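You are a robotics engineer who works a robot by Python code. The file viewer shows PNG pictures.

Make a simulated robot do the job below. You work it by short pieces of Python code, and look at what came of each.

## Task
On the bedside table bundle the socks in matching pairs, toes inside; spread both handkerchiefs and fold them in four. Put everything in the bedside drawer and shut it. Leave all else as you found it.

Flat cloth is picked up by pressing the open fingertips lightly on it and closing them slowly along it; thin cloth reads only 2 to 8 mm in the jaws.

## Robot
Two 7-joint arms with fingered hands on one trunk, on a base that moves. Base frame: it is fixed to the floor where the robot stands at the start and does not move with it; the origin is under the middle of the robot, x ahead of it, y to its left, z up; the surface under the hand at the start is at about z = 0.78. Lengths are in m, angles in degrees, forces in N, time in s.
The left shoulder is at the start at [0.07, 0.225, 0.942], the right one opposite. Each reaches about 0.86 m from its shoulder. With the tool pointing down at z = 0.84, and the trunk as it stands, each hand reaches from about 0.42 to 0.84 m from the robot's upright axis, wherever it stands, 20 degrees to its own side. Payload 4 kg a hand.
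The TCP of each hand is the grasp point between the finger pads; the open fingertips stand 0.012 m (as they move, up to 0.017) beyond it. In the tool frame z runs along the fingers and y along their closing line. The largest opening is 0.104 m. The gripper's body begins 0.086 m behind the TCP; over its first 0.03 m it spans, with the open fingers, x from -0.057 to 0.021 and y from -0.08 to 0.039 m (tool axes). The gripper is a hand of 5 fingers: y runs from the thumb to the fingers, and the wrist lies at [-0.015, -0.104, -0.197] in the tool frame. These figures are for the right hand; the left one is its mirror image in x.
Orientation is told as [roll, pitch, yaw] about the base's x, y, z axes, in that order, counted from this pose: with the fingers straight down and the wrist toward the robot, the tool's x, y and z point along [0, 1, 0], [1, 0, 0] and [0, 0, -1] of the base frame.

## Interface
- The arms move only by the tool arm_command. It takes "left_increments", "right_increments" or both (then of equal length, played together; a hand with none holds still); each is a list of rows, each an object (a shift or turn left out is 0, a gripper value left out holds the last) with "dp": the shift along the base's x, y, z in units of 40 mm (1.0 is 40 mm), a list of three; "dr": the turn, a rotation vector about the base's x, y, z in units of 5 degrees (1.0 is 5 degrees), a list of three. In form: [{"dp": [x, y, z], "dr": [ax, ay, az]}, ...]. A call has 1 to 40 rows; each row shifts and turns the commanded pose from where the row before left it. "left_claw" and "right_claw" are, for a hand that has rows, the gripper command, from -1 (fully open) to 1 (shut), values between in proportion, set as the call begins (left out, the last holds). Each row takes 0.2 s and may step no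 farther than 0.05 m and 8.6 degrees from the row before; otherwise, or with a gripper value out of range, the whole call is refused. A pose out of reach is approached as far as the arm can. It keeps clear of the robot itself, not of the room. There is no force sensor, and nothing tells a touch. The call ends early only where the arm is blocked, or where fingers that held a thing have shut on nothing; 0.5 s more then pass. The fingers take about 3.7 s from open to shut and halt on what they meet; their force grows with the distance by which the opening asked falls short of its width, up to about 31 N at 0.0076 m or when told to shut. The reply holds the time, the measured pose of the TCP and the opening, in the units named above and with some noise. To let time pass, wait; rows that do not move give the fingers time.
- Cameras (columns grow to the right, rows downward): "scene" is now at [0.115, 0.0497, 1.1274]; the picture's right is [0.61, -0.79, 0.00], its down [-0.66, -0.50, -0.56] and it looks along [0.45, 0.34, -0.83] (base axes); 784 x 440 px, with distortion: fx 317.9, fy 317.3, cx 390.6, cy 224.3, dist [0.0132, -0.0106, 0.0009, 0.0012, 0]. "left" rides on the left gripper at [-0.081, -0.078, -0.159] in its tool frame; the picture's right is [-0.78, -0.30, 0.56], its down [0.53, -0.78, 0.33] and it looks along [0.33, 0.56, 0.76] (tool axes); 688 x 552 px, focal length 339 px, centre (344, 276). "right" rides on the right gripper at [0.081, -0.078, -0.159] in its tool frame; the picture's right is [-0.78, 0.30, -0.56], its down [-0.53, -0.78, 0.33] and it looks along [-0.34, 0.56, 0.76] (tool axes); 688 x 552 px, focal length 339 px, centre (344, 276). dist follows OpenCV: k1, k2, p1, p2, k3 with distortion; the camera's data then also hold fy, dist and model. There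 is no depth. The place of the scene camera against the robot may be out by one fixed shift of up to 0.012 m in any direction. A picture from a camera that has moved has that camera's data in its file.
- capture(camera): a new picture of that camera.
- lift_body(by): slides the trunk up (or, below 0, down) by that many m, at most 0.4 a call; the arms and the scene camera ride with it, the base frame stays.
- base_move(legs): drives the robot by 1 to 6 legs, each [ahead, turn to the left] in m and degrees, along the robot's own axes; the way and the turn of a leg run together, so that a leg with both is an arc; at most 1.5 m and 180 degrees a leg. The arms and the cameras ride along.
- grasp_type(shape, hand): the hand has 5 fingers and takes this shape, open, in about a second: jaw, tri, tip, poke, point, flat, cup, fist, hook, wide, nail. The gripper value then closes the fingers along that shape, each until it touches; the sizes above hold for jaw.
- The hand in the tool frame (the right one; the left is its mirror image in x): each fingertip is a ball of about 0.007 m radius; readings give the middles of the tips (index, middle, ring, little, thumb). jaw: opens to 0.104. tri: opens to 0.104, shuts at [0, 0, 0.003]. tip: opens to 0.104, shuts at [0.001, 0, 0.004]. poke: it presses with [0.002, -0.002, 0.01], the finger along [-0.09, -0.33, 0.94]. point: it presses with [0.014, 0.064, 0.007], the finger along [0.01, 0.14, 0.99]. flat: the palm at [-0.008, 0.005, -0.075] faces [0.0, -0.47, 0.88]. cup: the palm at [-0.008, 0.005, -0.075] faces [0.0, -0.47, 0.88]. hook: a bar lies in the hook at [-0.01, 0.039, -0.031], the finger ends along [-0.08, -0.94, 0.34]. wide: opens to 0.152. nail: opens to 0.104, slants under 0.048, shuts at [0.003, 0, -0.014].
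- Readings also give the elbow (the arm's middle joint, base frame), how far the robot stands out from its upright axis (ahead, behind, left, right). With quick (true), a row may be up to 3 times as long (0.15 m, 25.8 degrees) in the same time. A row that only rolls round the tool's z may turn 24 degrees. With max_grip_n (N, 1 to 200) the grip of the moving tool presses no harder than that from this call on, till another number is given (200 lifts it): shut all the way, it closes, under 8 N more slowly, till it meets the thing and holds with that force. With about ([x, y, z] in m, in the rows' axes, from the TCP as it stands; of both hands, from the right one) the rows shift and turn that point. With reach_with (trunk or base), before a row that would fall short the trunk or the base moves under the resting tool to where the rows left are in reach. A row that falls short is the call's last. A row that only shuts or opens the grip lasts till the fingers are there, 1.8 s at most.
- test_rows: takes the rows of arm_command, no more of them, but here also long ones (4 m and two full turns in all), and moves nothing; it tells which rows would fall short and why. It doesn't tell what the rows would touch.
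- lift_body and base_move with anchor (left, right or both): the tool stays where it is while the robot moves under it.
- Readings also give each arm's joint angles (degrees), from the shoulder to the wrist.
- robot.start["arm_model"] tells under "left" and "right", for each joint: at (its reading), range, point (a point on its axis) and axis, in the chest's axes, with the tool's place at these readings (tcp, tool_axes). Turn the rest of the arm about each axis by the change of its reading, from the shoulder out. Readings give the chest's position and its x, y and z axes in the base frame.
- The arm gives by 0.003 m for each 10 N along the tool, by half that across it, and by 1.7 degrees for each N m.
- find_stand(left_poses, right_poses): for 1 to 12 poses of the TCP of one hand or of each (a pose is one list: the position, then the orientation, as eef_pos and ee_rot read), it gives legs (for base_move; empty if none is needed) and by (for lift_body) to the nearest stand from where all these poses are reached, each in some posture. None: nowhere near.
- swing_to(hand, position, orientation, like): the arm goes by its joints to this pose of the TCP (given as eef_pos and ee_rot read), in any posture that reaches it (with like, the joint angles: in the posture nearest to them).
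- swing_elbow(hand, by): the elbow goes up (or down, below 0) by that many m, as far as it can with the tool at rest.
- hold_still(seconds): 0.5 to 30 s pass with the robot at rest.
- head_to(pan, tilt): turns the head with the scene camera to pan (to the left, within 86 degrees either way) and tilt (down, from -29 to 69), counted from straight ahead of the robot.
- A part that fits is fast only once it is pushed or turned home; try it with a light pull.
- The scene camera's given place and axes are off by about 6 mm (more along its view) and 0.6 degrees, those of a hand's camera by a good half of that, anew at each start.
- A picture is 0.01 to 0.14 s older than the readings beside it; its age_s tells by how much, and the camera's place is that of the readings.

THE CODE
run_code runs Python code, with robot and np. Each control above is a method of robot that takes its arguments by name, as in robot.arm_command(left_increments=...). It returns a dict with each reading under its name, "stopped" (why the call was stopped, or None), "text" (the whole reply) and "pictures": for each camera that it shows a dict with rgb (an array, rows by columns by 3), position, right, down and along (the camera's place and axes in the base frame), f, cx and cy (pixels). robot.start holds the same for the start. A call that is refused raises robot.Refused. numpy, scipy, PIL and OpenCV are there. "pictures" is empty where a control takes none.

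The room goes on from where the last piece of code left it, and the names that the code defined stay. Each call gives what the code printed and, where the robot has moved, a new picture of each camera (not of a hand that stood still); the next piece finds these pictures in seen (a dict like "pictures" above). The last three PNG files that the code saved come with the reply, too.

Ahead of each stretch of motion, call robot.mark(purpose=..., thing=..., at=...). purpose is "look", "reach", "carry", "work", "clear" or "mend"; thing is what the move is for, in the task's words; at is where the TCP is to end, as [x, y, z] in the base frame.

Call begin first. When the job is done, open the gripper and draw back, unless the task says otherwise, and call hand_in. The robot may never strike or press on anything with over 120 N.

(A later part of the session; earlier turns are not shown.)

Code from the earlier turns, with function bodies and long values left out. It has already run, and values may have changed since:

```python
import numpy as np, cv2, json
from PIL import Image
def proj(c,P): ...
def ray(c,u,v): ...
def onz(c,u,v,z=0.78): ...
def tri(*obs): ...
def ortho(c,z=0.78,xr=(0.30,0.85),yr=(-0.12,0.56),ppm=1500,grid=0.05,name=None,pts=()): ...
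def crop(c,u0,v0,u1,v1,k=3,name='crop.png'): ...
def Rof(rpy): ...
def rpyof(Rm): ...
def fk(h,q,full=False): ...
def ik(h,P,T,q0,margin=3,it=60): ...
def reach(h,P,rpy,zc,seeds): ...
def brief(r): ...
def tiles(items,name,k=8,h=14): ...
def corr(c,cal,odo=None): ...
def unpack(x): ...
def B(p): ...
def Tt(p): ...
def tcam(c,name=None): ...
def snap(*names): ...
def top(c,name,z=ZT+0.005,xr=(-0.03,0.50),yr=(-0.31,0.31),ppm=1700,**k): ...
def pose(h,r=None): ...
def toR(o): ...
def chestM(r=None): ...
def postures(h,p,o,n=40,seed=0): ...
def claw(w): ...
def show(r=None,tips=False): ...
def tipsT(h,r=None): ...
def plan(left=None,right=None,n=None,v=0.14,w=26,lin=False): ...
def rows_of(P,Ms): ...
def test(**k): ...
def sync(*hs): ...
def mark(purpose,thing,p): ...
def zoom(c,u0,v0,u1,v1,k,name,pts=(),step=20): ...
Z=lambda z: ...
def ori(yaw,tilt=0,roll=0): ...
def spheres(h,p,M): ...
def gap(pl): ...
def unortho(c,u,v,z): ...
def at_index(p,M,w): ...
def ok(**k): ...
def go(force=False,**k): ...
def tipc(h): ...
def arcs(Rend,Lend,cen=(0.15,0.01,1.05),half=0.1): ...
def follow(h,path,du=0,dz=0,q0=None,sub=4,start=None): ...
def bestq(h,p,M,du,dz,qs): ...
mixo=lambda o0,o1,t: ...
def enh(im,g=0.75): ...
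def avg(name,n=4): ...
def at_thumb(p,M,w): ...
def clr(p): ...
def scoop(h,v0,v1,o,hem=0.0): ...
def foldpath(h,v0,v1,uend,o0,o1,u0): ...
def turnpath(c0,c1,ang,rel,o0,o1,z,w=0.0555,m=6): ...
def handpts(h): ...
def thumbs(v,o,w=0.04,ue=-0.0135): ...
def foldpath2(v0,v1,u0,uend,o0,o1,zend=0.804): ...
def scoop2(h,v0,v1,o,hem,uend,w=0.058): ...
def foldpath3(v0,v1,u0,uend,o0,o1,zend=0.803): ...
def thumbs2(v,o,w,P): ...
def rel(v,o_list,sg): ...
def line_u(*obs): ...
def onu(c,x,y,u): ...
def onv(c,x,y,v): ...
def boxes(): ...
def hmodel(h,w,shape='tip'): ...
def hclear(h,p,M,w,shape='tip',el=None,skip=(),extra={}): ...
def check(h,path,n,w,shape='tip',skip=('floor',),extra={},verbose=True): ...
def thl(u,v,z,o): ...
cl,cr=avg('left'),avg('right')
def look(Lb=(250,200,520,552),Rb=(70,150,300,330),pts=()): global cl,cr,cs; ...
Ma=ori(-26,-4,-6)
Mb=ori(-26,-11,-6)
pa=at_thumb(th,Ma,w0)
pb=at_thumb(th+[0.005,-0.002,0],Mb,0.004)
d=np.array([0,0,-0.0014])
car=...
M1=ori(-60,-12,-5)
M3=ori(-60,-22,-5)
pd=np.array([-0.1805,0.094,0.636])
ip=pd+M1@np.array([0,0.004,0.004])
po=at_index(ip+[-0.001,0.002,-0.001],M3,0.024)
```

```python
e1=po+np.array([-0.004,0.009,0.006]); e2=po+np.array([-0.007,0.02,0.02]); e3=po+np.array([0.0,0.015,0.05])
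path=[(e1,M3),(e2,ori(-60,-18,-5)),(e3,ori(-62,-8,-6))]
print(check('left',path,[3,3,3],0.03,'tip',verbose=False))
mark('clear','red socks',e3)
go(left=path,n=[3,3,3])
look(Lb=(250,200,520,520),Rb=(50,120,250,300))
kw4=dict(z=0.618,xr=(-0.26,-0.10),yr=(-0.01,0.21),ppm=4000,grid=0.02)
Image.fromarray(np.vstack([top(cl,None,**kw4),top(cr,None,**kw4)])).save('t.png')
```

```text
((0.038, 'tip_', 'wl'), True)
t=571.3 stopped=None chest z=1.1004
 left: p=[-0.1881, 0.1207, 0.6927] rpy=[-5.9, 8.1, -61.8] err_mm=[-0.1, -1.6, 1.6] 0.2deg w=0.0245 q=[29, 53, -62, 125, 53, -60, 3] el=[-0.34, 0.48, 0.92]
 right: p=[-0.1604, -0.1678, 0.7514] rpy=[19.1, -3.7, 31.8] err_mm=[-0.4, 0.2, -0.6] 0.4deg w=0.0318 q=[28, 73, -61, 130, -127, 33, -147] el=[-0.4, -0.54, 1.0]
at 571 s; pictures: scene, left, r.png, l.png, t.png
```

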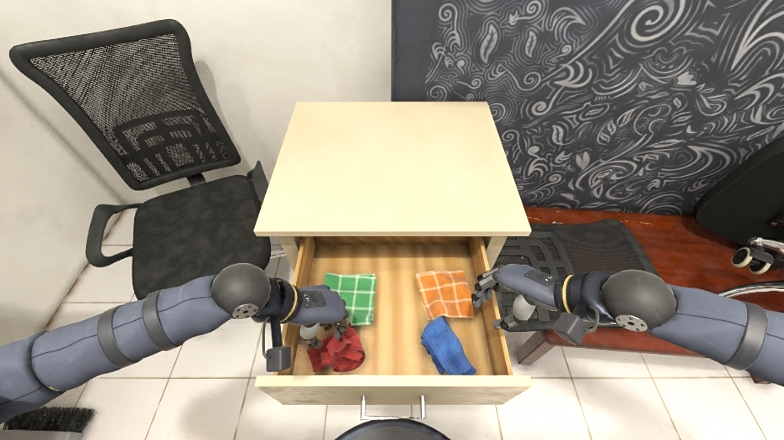

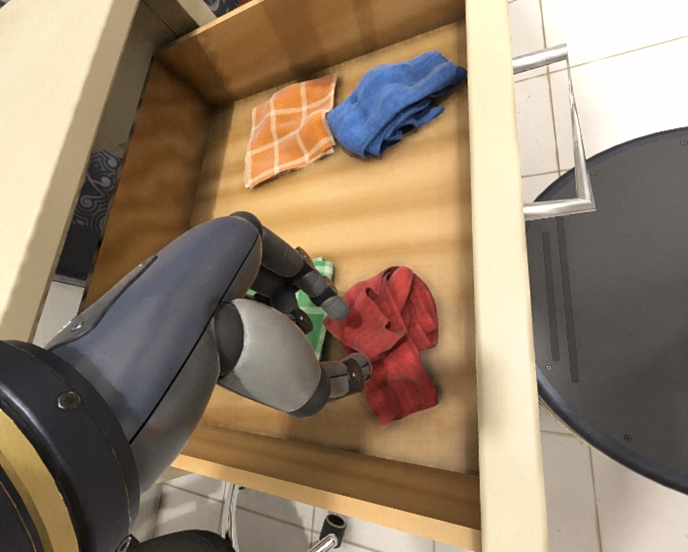

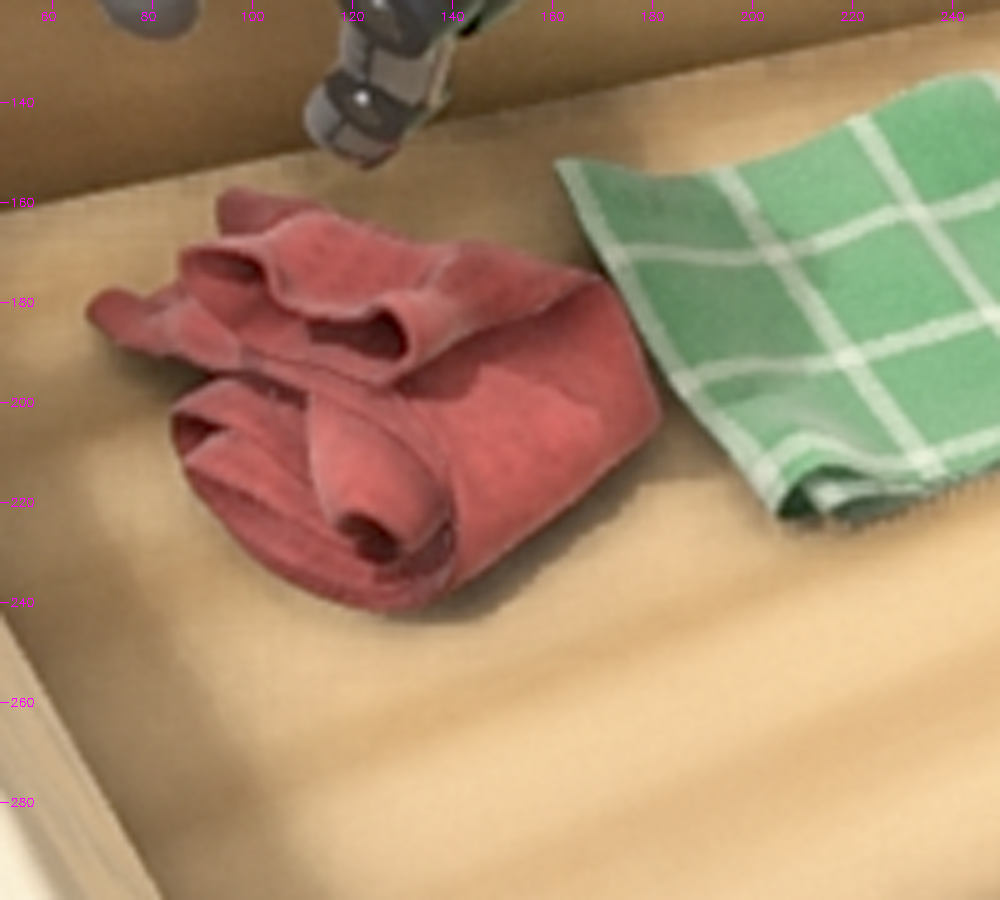

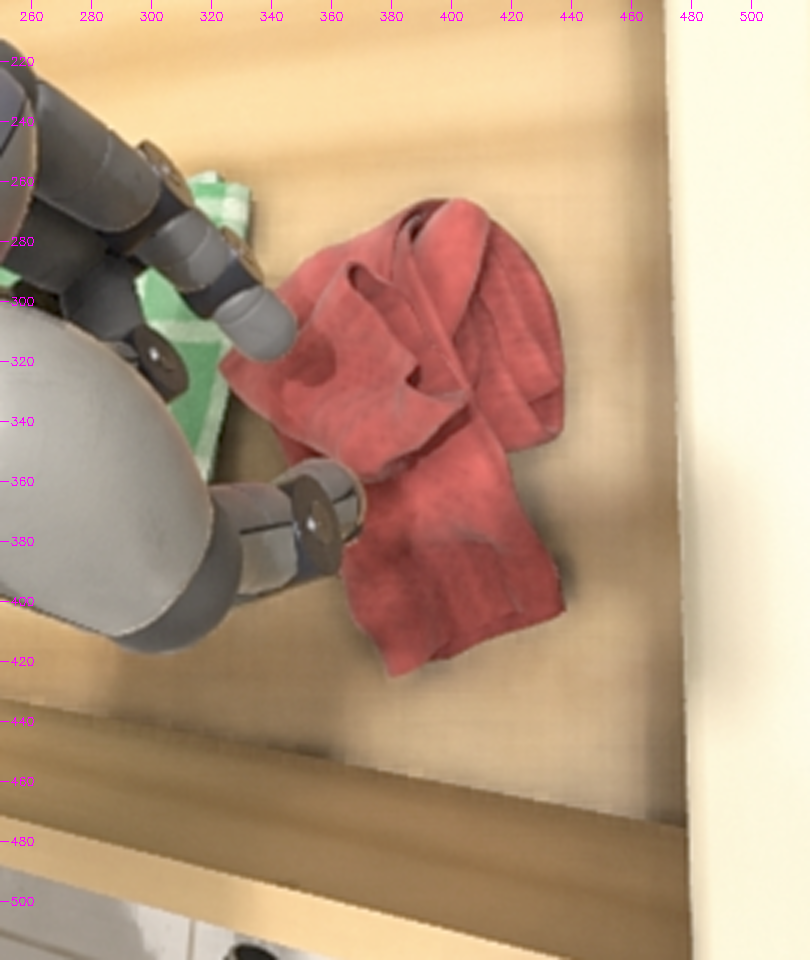

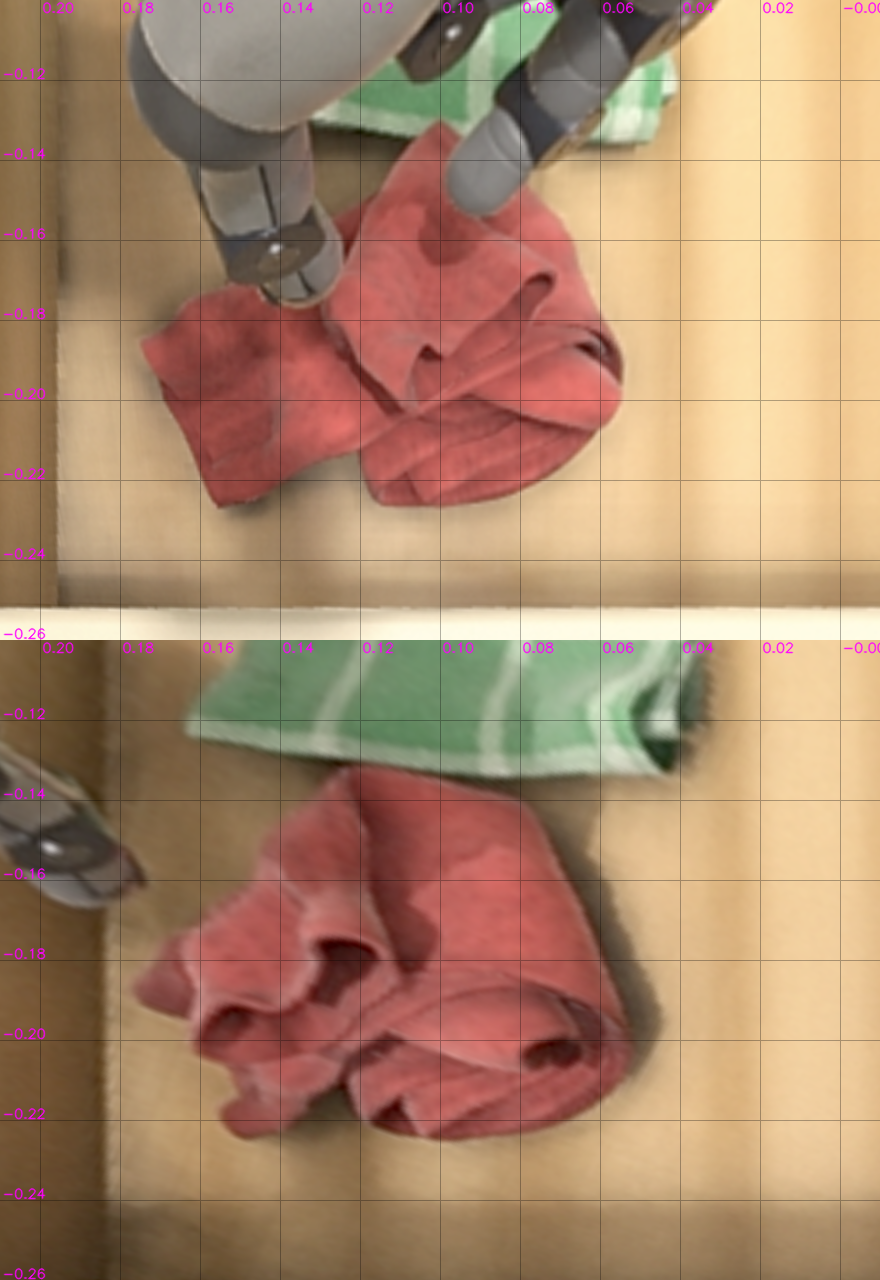

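```python
cl8,cr8,cs8=avg('left',8),avg('right',8),avg('scene',8)
for c in (cl8,cr8,cs8): c['rgb']=enh(c['rgb'],0.7)
zoom(cl8,310,35,480,175,7,'l.png',step=10)
zoom(cr8,160,285,320,460,6,'r.png',step=10)
kb=dict(z=0.615,xr=(-0.27,-0.08),yr=(-0.20,-0.02),ppm=3500,grid=0.02)
Image.fromarray(np.hstack([top(cs8,None,**kb),top(cr8,None,**kb)])).save('t.png')
```

```text
at 571 s; pictures: l.png, r.png, t.png
```

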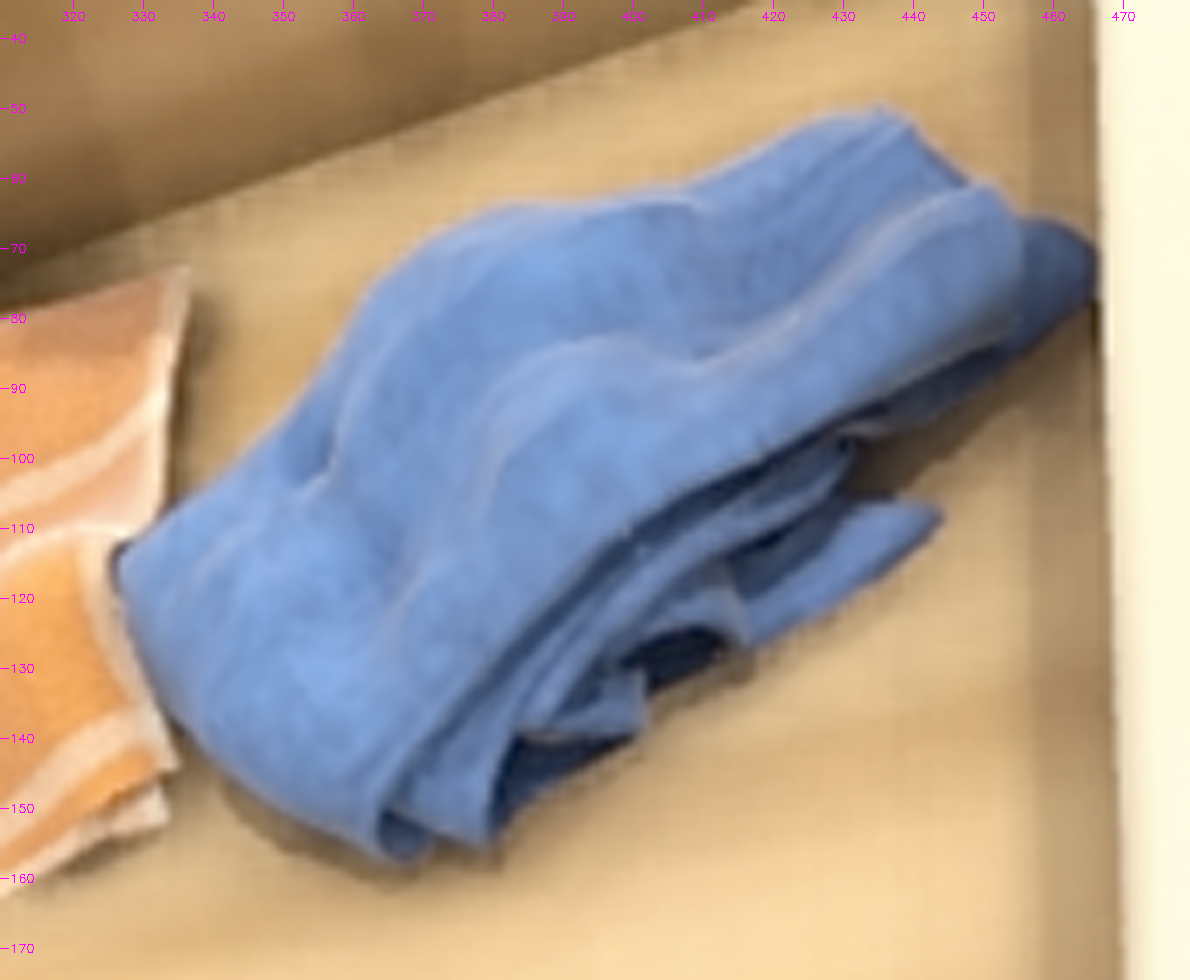

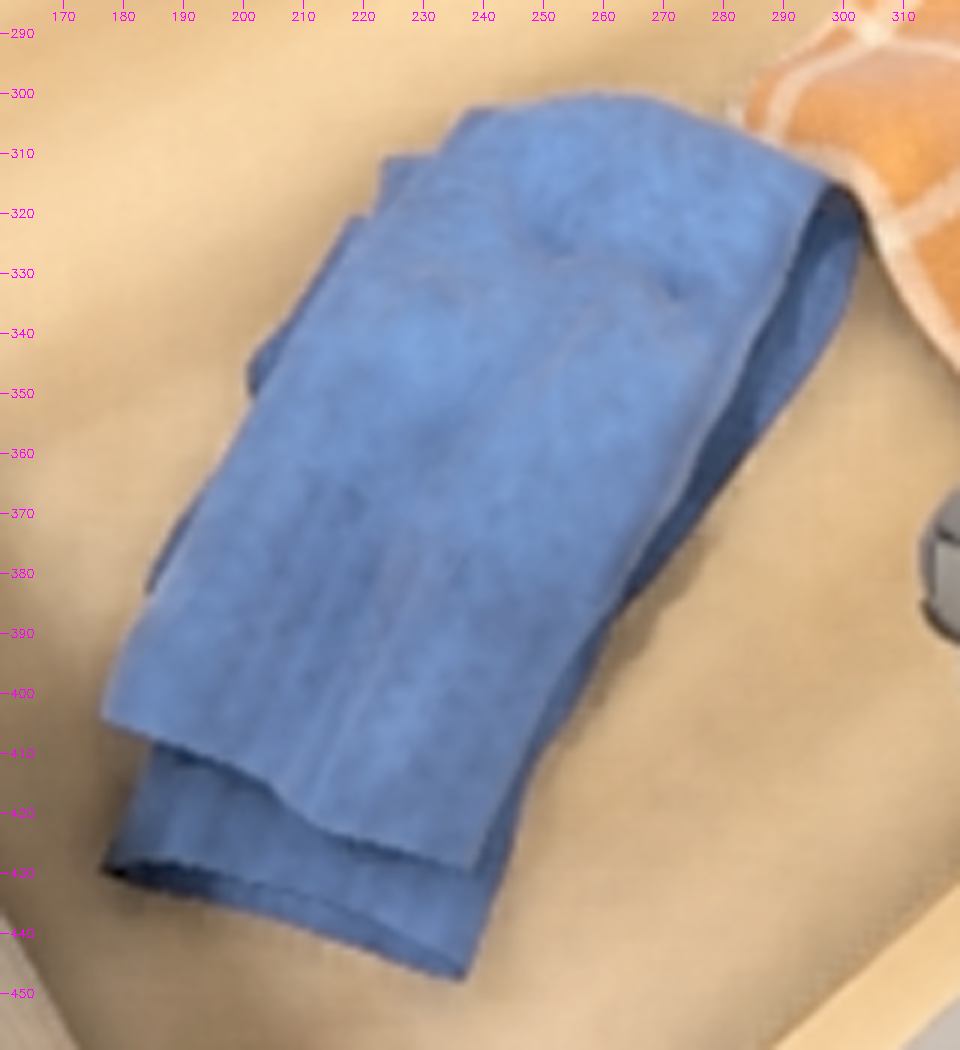

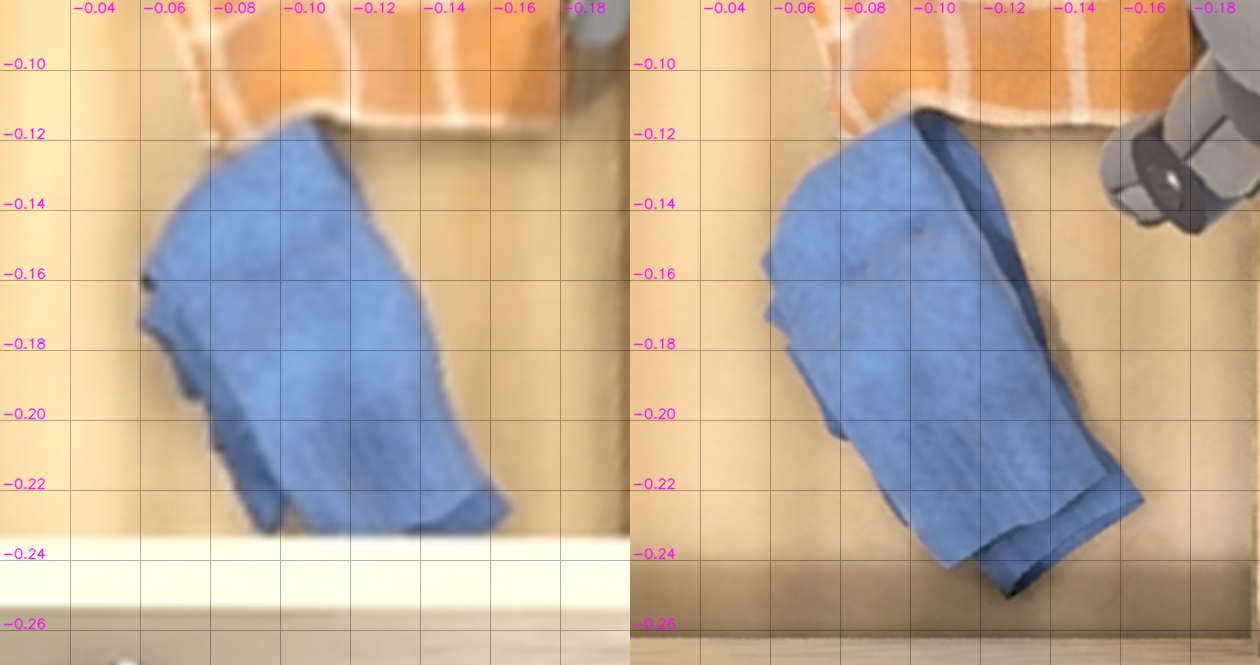

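```python
Mq=ori(-72,-16,-8)
path=[(np.array([-0.175,0.062,0.682]),ori(-68,-13,-8)),(np.array([-0.170,0.040,0.650]),Mq),(np.array([-0.171,0.041,0.623]),Mq),(np.array([-0.184,0.100,0.623]),Mq)]
n=[4,3,3,9]
print(check('left',path,n,0.01,'tip',verbose=False),ok(left=path,n=n))
mark('mend','red socks: tuck the trailing cuff in',path[-1][0])
go(left=path,n=n,lw=0.004,grip=200)
look(Lb=(250,200,520,520),Rb=(40,100,240,280))
```

```text
((0.032, 'cam', 'panel'), True) (True, 'every row is in reach', np.float64(0.106))
t=575.3 stopped=None chest z=1.1004
 left: p=[-0.1844, 0.0996, 0.6235] rpy=[-8.0, 15.9, -71.8] err_mm=[-0.4, -0.4, 0.5] 0.2deg w=0.0046 q=[32, 41, -69, 110, 54, -64, -8] el=[-0.31, 0.43, 0.88]
 right: p=[-0.1605, -0.1677, 0.7514] rpy=[19.1, -3.7, 31.8] err_mm=[-0.5, 0.3, -0.6] 0.4deg w=0.0318 q=[28, 73, -61, 130, -127, 33, -147] el=[-0.4, -0.54, 1.0]
at 576 s; pictures: scene, left, r.png, l.png
```

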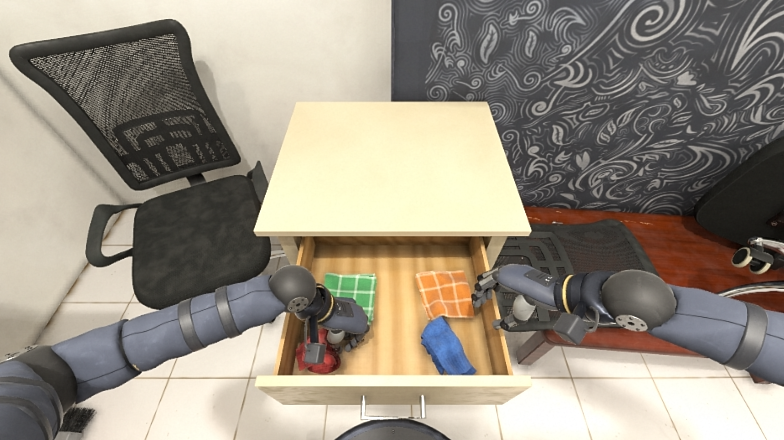

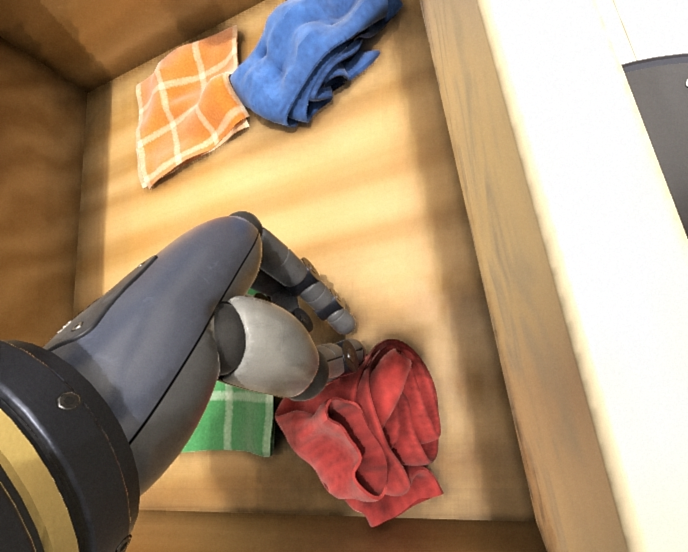

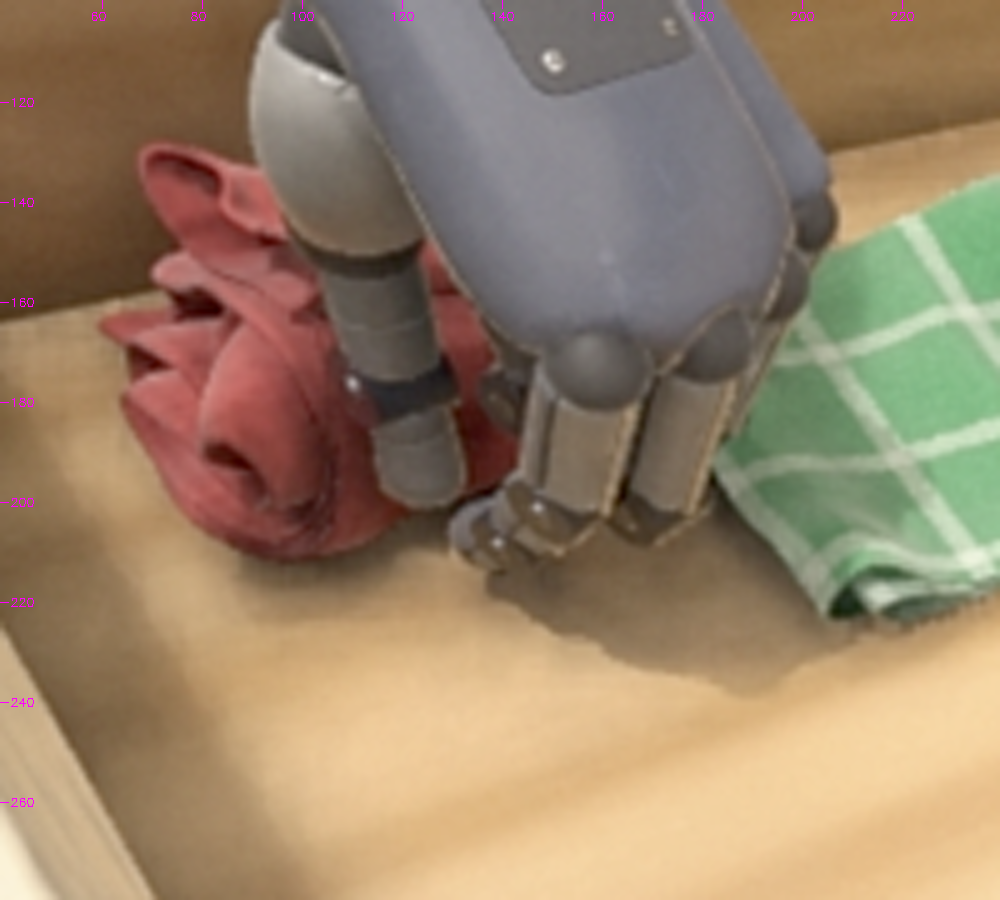

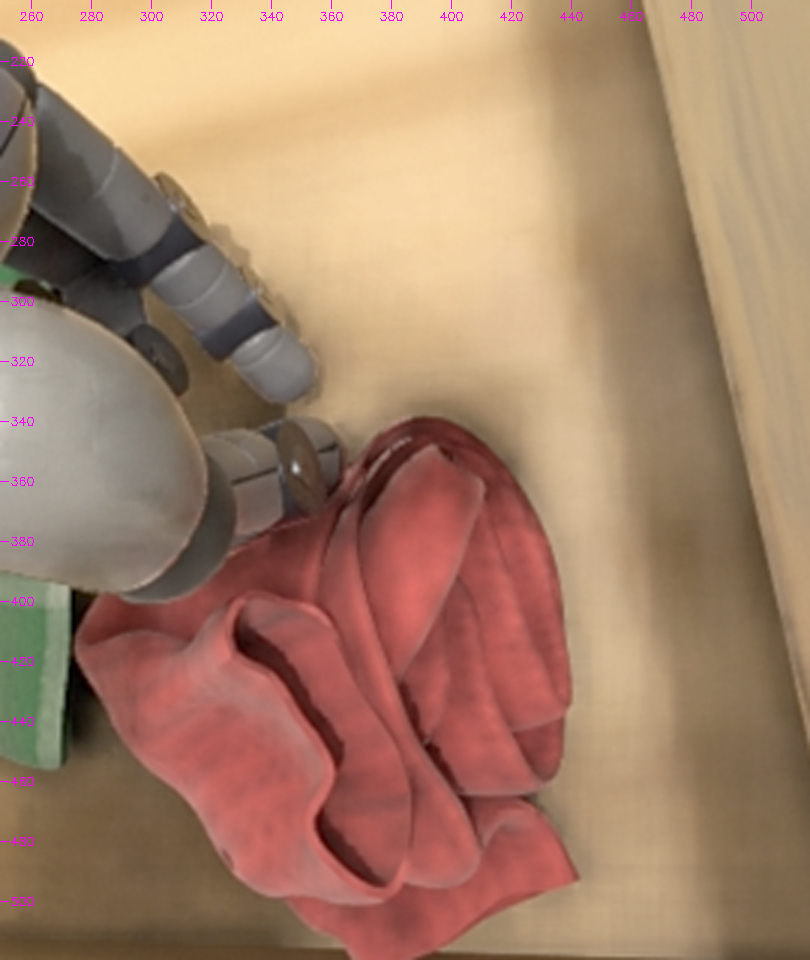

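```python
Ml=ori(-72,8,-8)
path=[(np.array([-0.178,0.070,0.630]),Mq),(np.array([-0.168,0.020,0.652]),ori(-72,-4,-8)),(np.array([-0.160,-0.035,0.660]),Ml)]
n=[3,4,4]
print(check('left',path,n,0.01,'tip',verbose=False),ok(left=path,n=n))
mark('mend','blue socks',path[-1][0])
go(left=path,n=n)
cl8,cr8,cs8=avg('left',8),avg('right',8),avg('scene',8)
for c in (cl8,cr8,cs8): c['rgb']=enh(c['rgb'],0.7)
print(cl8['position'] if 'position' in cl8 else cl8.keys())
a=proj(cl8,np.array([-0.185,-0.105,0.615])).astype(int); print(a)
zoom(cl8,a[0]-130,max(a[1]-110,0),a[0]+130,a[1]+110,5,'l.png',step=10)
zoom(cs8,280,300,400,385,8,'s.png')
```

```text
((0.034, 'cam', 'panel'), True) (True, 'every row is in reach', np.float64(0.06))
t=579.2 stopped=None chest z=1.1004
 left: p=[-0.1602, -0.0354, 0.6612] rpy=[-8.3, -7.8, -72.0] err_mm=[-0.2, -0.4, 1.2] 0.4deg w=0.0046 q=[29, 31, -66, 107, 55, -48, -12] el=[-0.3, 0.38, 0.85]
 right: p=[-0.1604, -0.1678, 0.7514] rpy=[19.1, -3.7, 31.8] err_mm=[-0.4, 0.2, -0.6] 0.4deg w=0.0318 q=[28, 73, -61, 130, -127, 33, -147] el=[-0.4, -0.54, 1.0]
[-0.24901365  0.04388351  0.81927074]
[405 270]
at 579 s; pictures: scene, left, l.png, s.png
```

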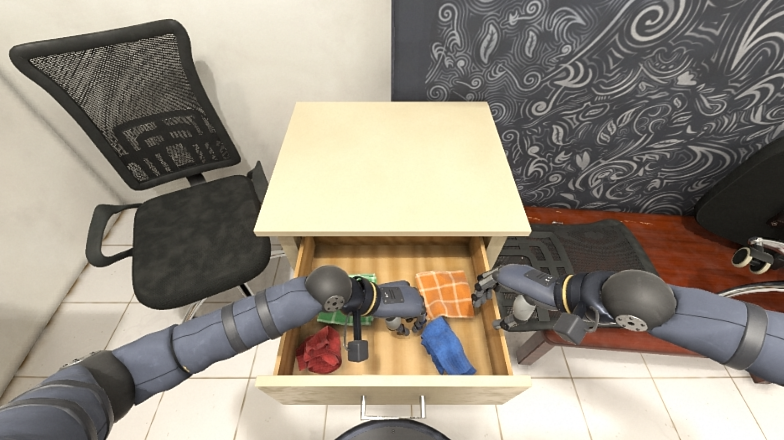

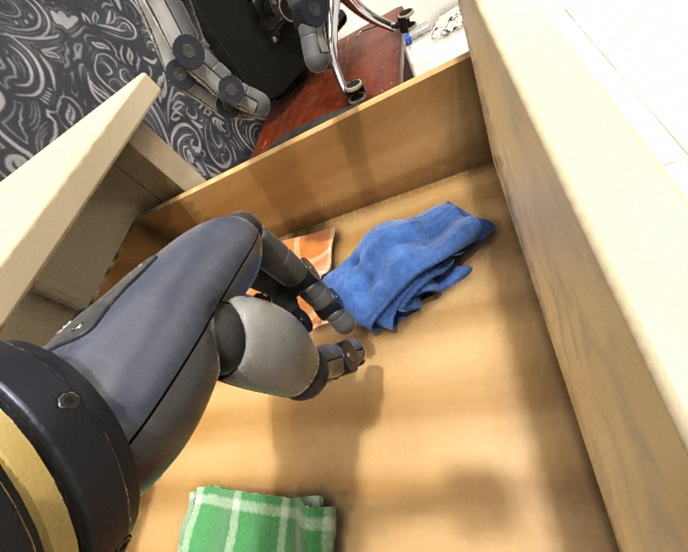

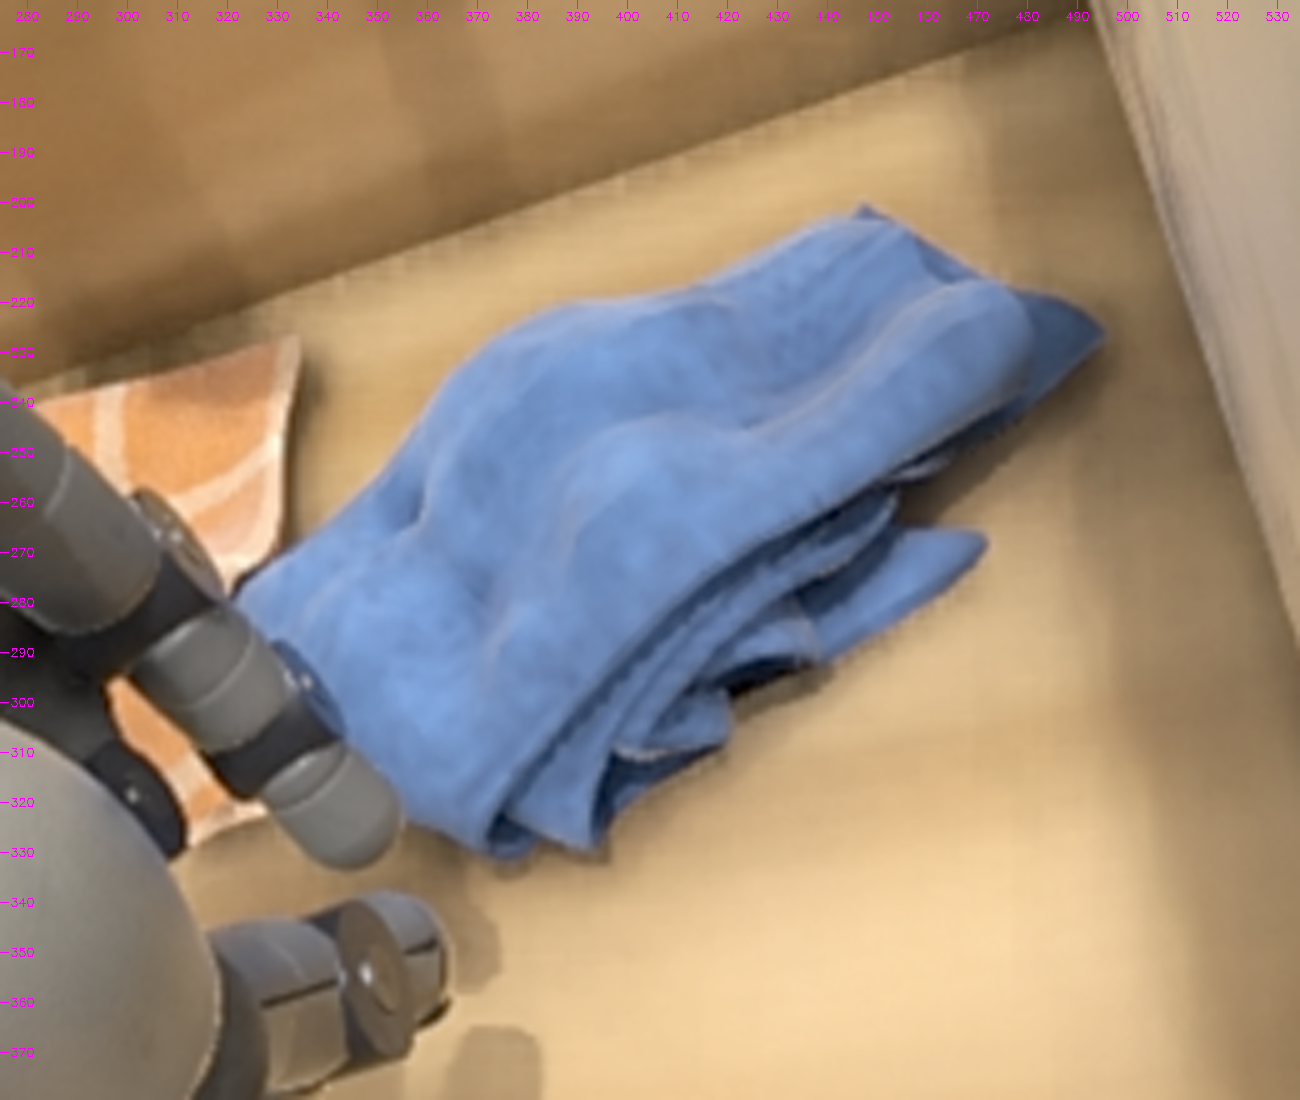

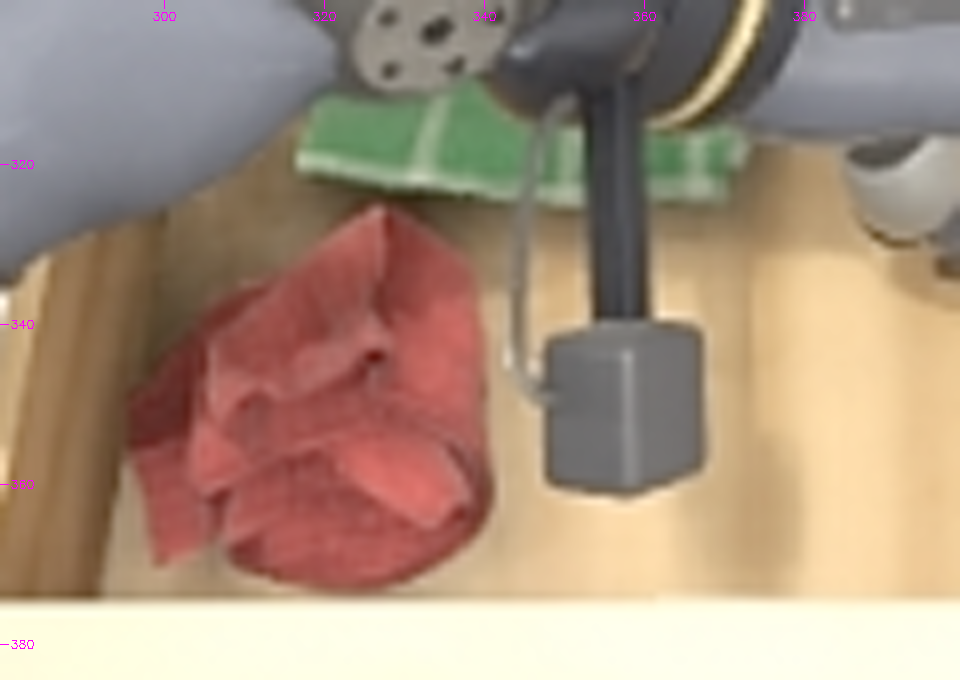

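```python
cl16=avg('left',20)
im=cl16['rgb'][235:340,360:500].astype(float)
g=im[...,2]; g=np.clip((g-40)/(210-40),0,1)**0.8*255
g=cv2.resize(g,None,fx=9,fy=9,interpolation=cv2.INTER_LANCZOS4); g=np.clip(g+1.2*(g-cv2.GaussianBlur(g,(0,0),9)),0,255)
Image.fromarray(g.astype(np.uint8)).save('l.png')
cl16['rgb']=enh(cl16['rgb'],0.7)
kb2=dict(z=0.608,xr=(-0.27,-0.10),yr=(-0.18,-0.03),ppm=5000,grid=0.02)
Image.fromarray(np.hstack([top(cl16,None,**kb2),top(cs8,None,**kb2)])).save('t.png')
caps=[(k,v) for k,v in list(globals().items()) if isinstance(v,dict) and 'rgb' in v]
print([(k,np.round(v['position'],2).tolist()) for k,v in caps])
import glob,os; print(sorted(glob.glob('*.png')))
```

```text
[('sc', [0.12, 0.05, 1.13]), ('L', [0.36, 0.35, 1.02]), ('R', [0.44, 0.11, 0.97]), ('x', [-0.25, -0.19, 0.92]), ('c2', [0.06, 0.1, 1.17]), ('sc1', [0.15, 0.25, 1.29]), ('c', [-0.38, 0.01, 1.29]), ('cc', [0.14, -0.03, 0.95]), ('tL1', [-0.01, 0.34, 1.18]), ('tR1', [0.07, 0.1, 1.13]), ('tL0', [-0.04, 0.1, 1.02]), ('tsc0', [-0.26, -0.2, 1.13]), ('s3', [0.14, 0.21, 0.95]), ('tR0', [0.06, -0.13, 0.97]), ('cs', [-0.38, 0.01, 1.29]), ('Lc', [-0.19, 0.12, 0.82]), ('Rc', [-0.19, -0.1, 0.82]), ('c0', [-0.26, -0.21, 1.13]), ('Lc2', [-0.02, 0.12, 1.11]), ('Rc2', [0.08, -0.02, 1.3]), ('cl', [-0.25, 0.11, 0.81]), ('cr', [-0.25, -0.19, 0.92]), ('cl8', [-0.25, 0.04, 0.82]), ('cr8', [-0.25, -0.19, 0.92]), ('cs8', [-0.38, 0.01, 1.29]), ('cl16', [-0.25, 0.04, 0.82])]
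['a.png', 'b.png', 'c.png', 'h1.png', 'l.png', 'l0.png', 'left.png', 'o_left.png', 'o_right.png', 'o_scene.png', 'r.png', 'right.png', 's.png', 't.png', 'z.png', 'z2.png', 'z3.png']
at 579 s; pictures: l.png, t.png
```

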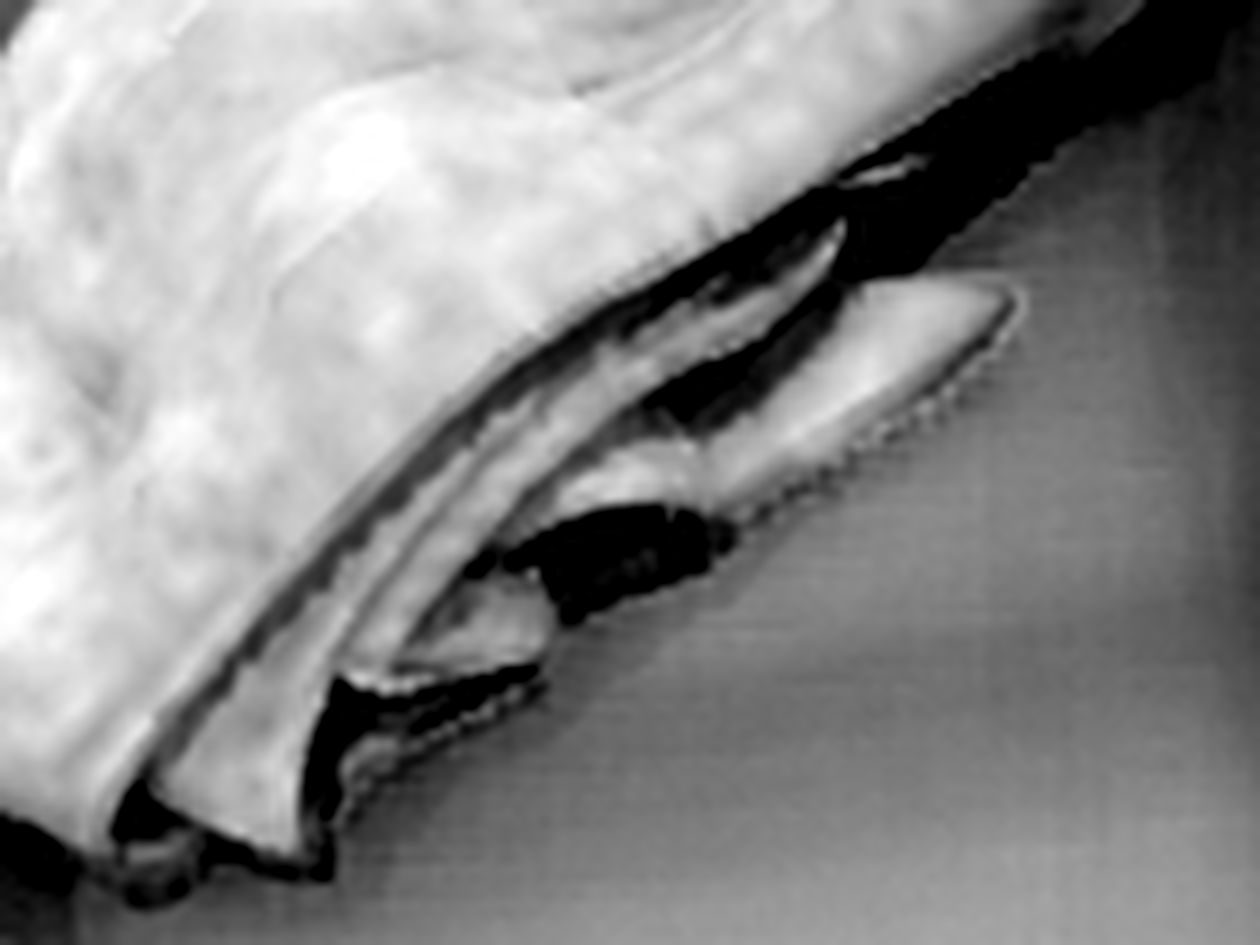

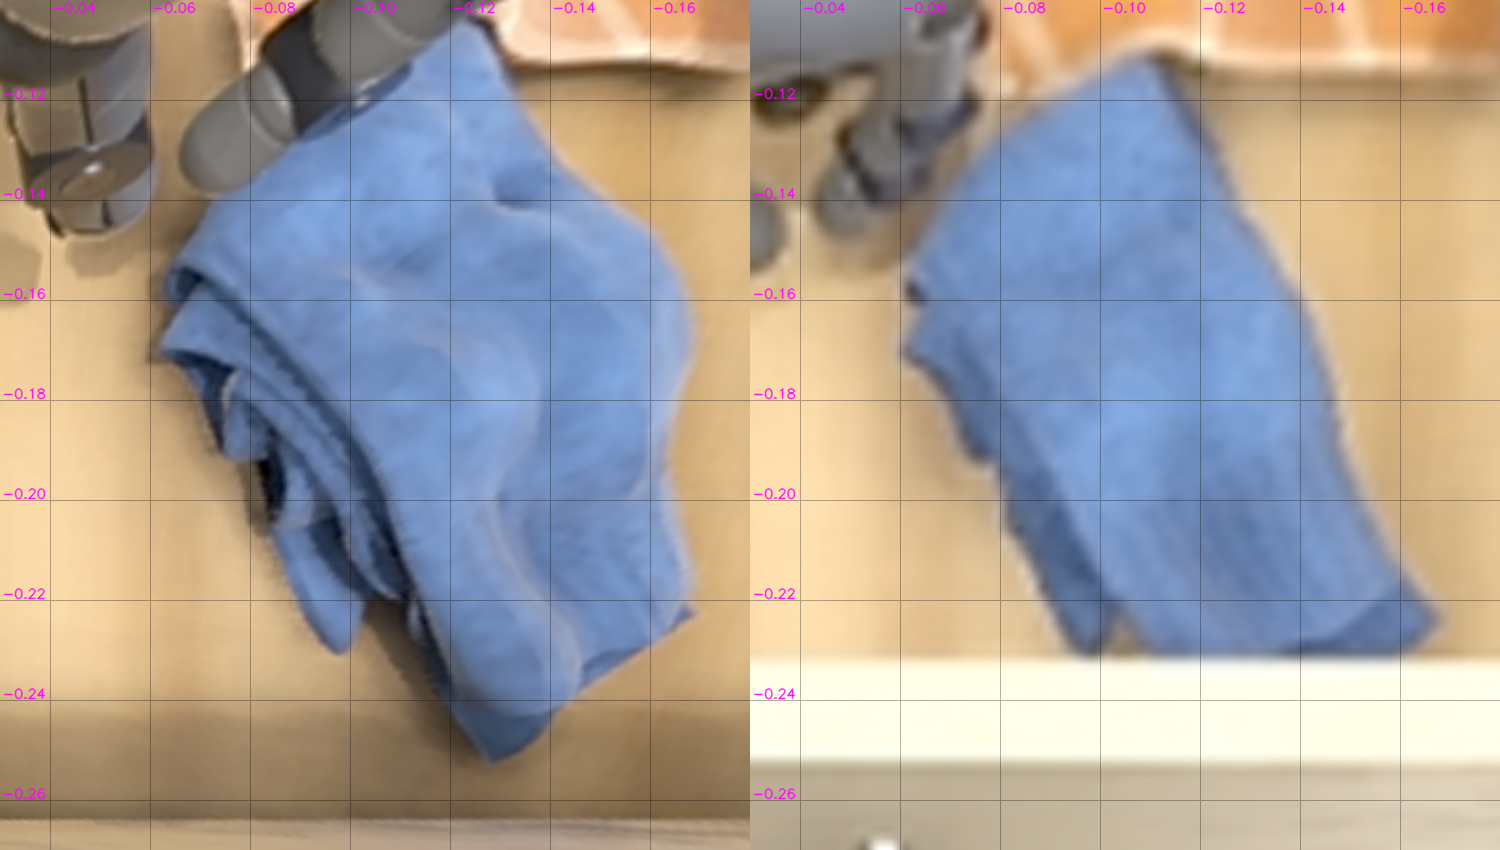

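```python
ims=[]
for k in ['tL0','tR0','tL1','tR1','Lc2','Rc2','cc','s3','Lc','Rc','x','c0']:
    v=globals()[k]; im=cv2.resize(np.ascontiguousarray(v['rgb']),(516,414)); cv2.putText(im,k,(5,20),0,0.7,(255,0,255),2); ims.append(im)
Image.fromarray(np.vstack([np.hstack(ims[i:i+4]) for i in (0,4,8)])).save('t.png')
```

```text
at 579 s; pictures: none, as the robot has not moved
```

```python
sheet=np.vstack([np.hstack(ims[i:i+4]) for i in (0,4,8)]); print(sheet.shape,sheet.dtype,os.getcwd())
Image.fromarray(cv2.resize(sheet,(1548,931),interpolation=cv2.INTER_AREA)).save('sheet.png')
```

```text
(1242, 2064, 3) uint8 /workdir/runs/start0
at 579 s; pictures: sheet.png
```

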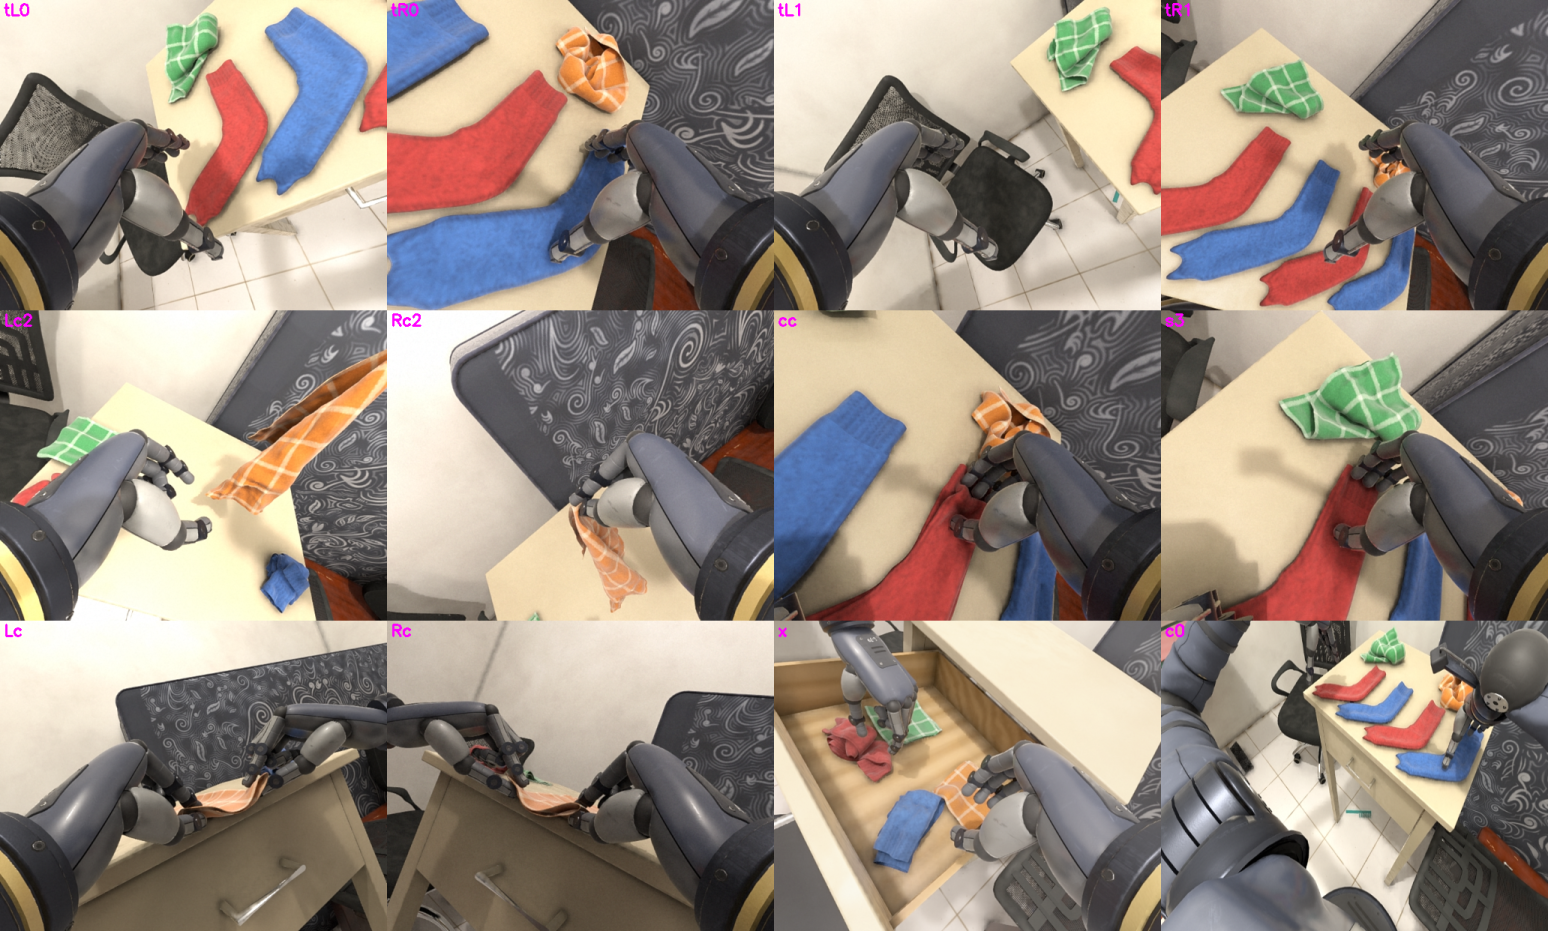

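```python
w0=0.056
for yaw,tilt,roll in [(-66,0,-12),(-66,0,-20),(-60,0,-20),(-55,0,-20),(-66,0,-28),(-55,0,-28),(-50,0,-25)]:
    M=ori(yaw,tilt,roll)
    pa=at_thumb((-0.223,-0.095,0.6135),M,w0); pb=at_thumb(np.array([-0.223,-0.095,0.6135])+0.028*M[:,1],M,0.028)
    path=[(pa+[0.01,0.02,0.05],M),(pa,M),(pb,M)]
    print(yaw,tilt,roll,pa.round(3),(pa+M@np.array([0,w0/2+0.007,0.004])).round(3),check('left',path,[6,5,5],w0,'tip',verbose=False),all(f[0] for f in follow('left',path)))
Rr=[(np.array([-0.160,-0.20,0.80]),ori(33,4,21)),(np.array([-0.16,-0.29,0.835]),ori(36,6,24))]
print(check('right',Rr,[3,4],0.032,'jaw',verbose=False),ok(right=Rr,n=[3,4]))
```

```text
-66 0 -12 [-0.208 -0.128  0.616] [-0.194 -0.16   0.613] ((0.002, 'fore', 'panel'), True) True
-66 0 -20 [-0.207 -0.127  0.616] [-0.194 -0.16   0.613] ((-0.001, 'fore', 'panel'), True) True
-60 0 -20 [-0.204 -0.126  0.616] [-0.188 -0.157  0.613] ((-0.002, 'fore', 'panel'), True) True
-55 0 -20 [-0.202 -0.124  0.616] [-0.183 -0.153  0.613] ((-0.009, 'fore', 'panel'), True) True
-66 0 -28 [-0.207 -0.127  0.616] [-0.195 -0.16   0.613] ((0.003, 'fore', 'panel'), True) True
-55 0 -28 [-0.201 -0.124  0.616] [-0.183 -0.153  0.613] ((-0.007, 'fore', 'panel'), True) True
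-50 0 -25 [-0.199 -0.122  0.616] [-0.178 -0.15   0.613] ((-0.013, 'fore', 'panel'), True) True
((0.052, 'rtip', 'wr'), False) (False, 'right hand would fall short: row 4, 5, 6, 7 (row 4: joint 7 at its end (1 is at the shoulder); short by 0.005 m and 0.0 degrees; another posture of the arm reaches the last pose; with reach_with the robot looks for a place from which the rows are in reach)', np.float64(0.06))
at 579 s; pictures: scene
```

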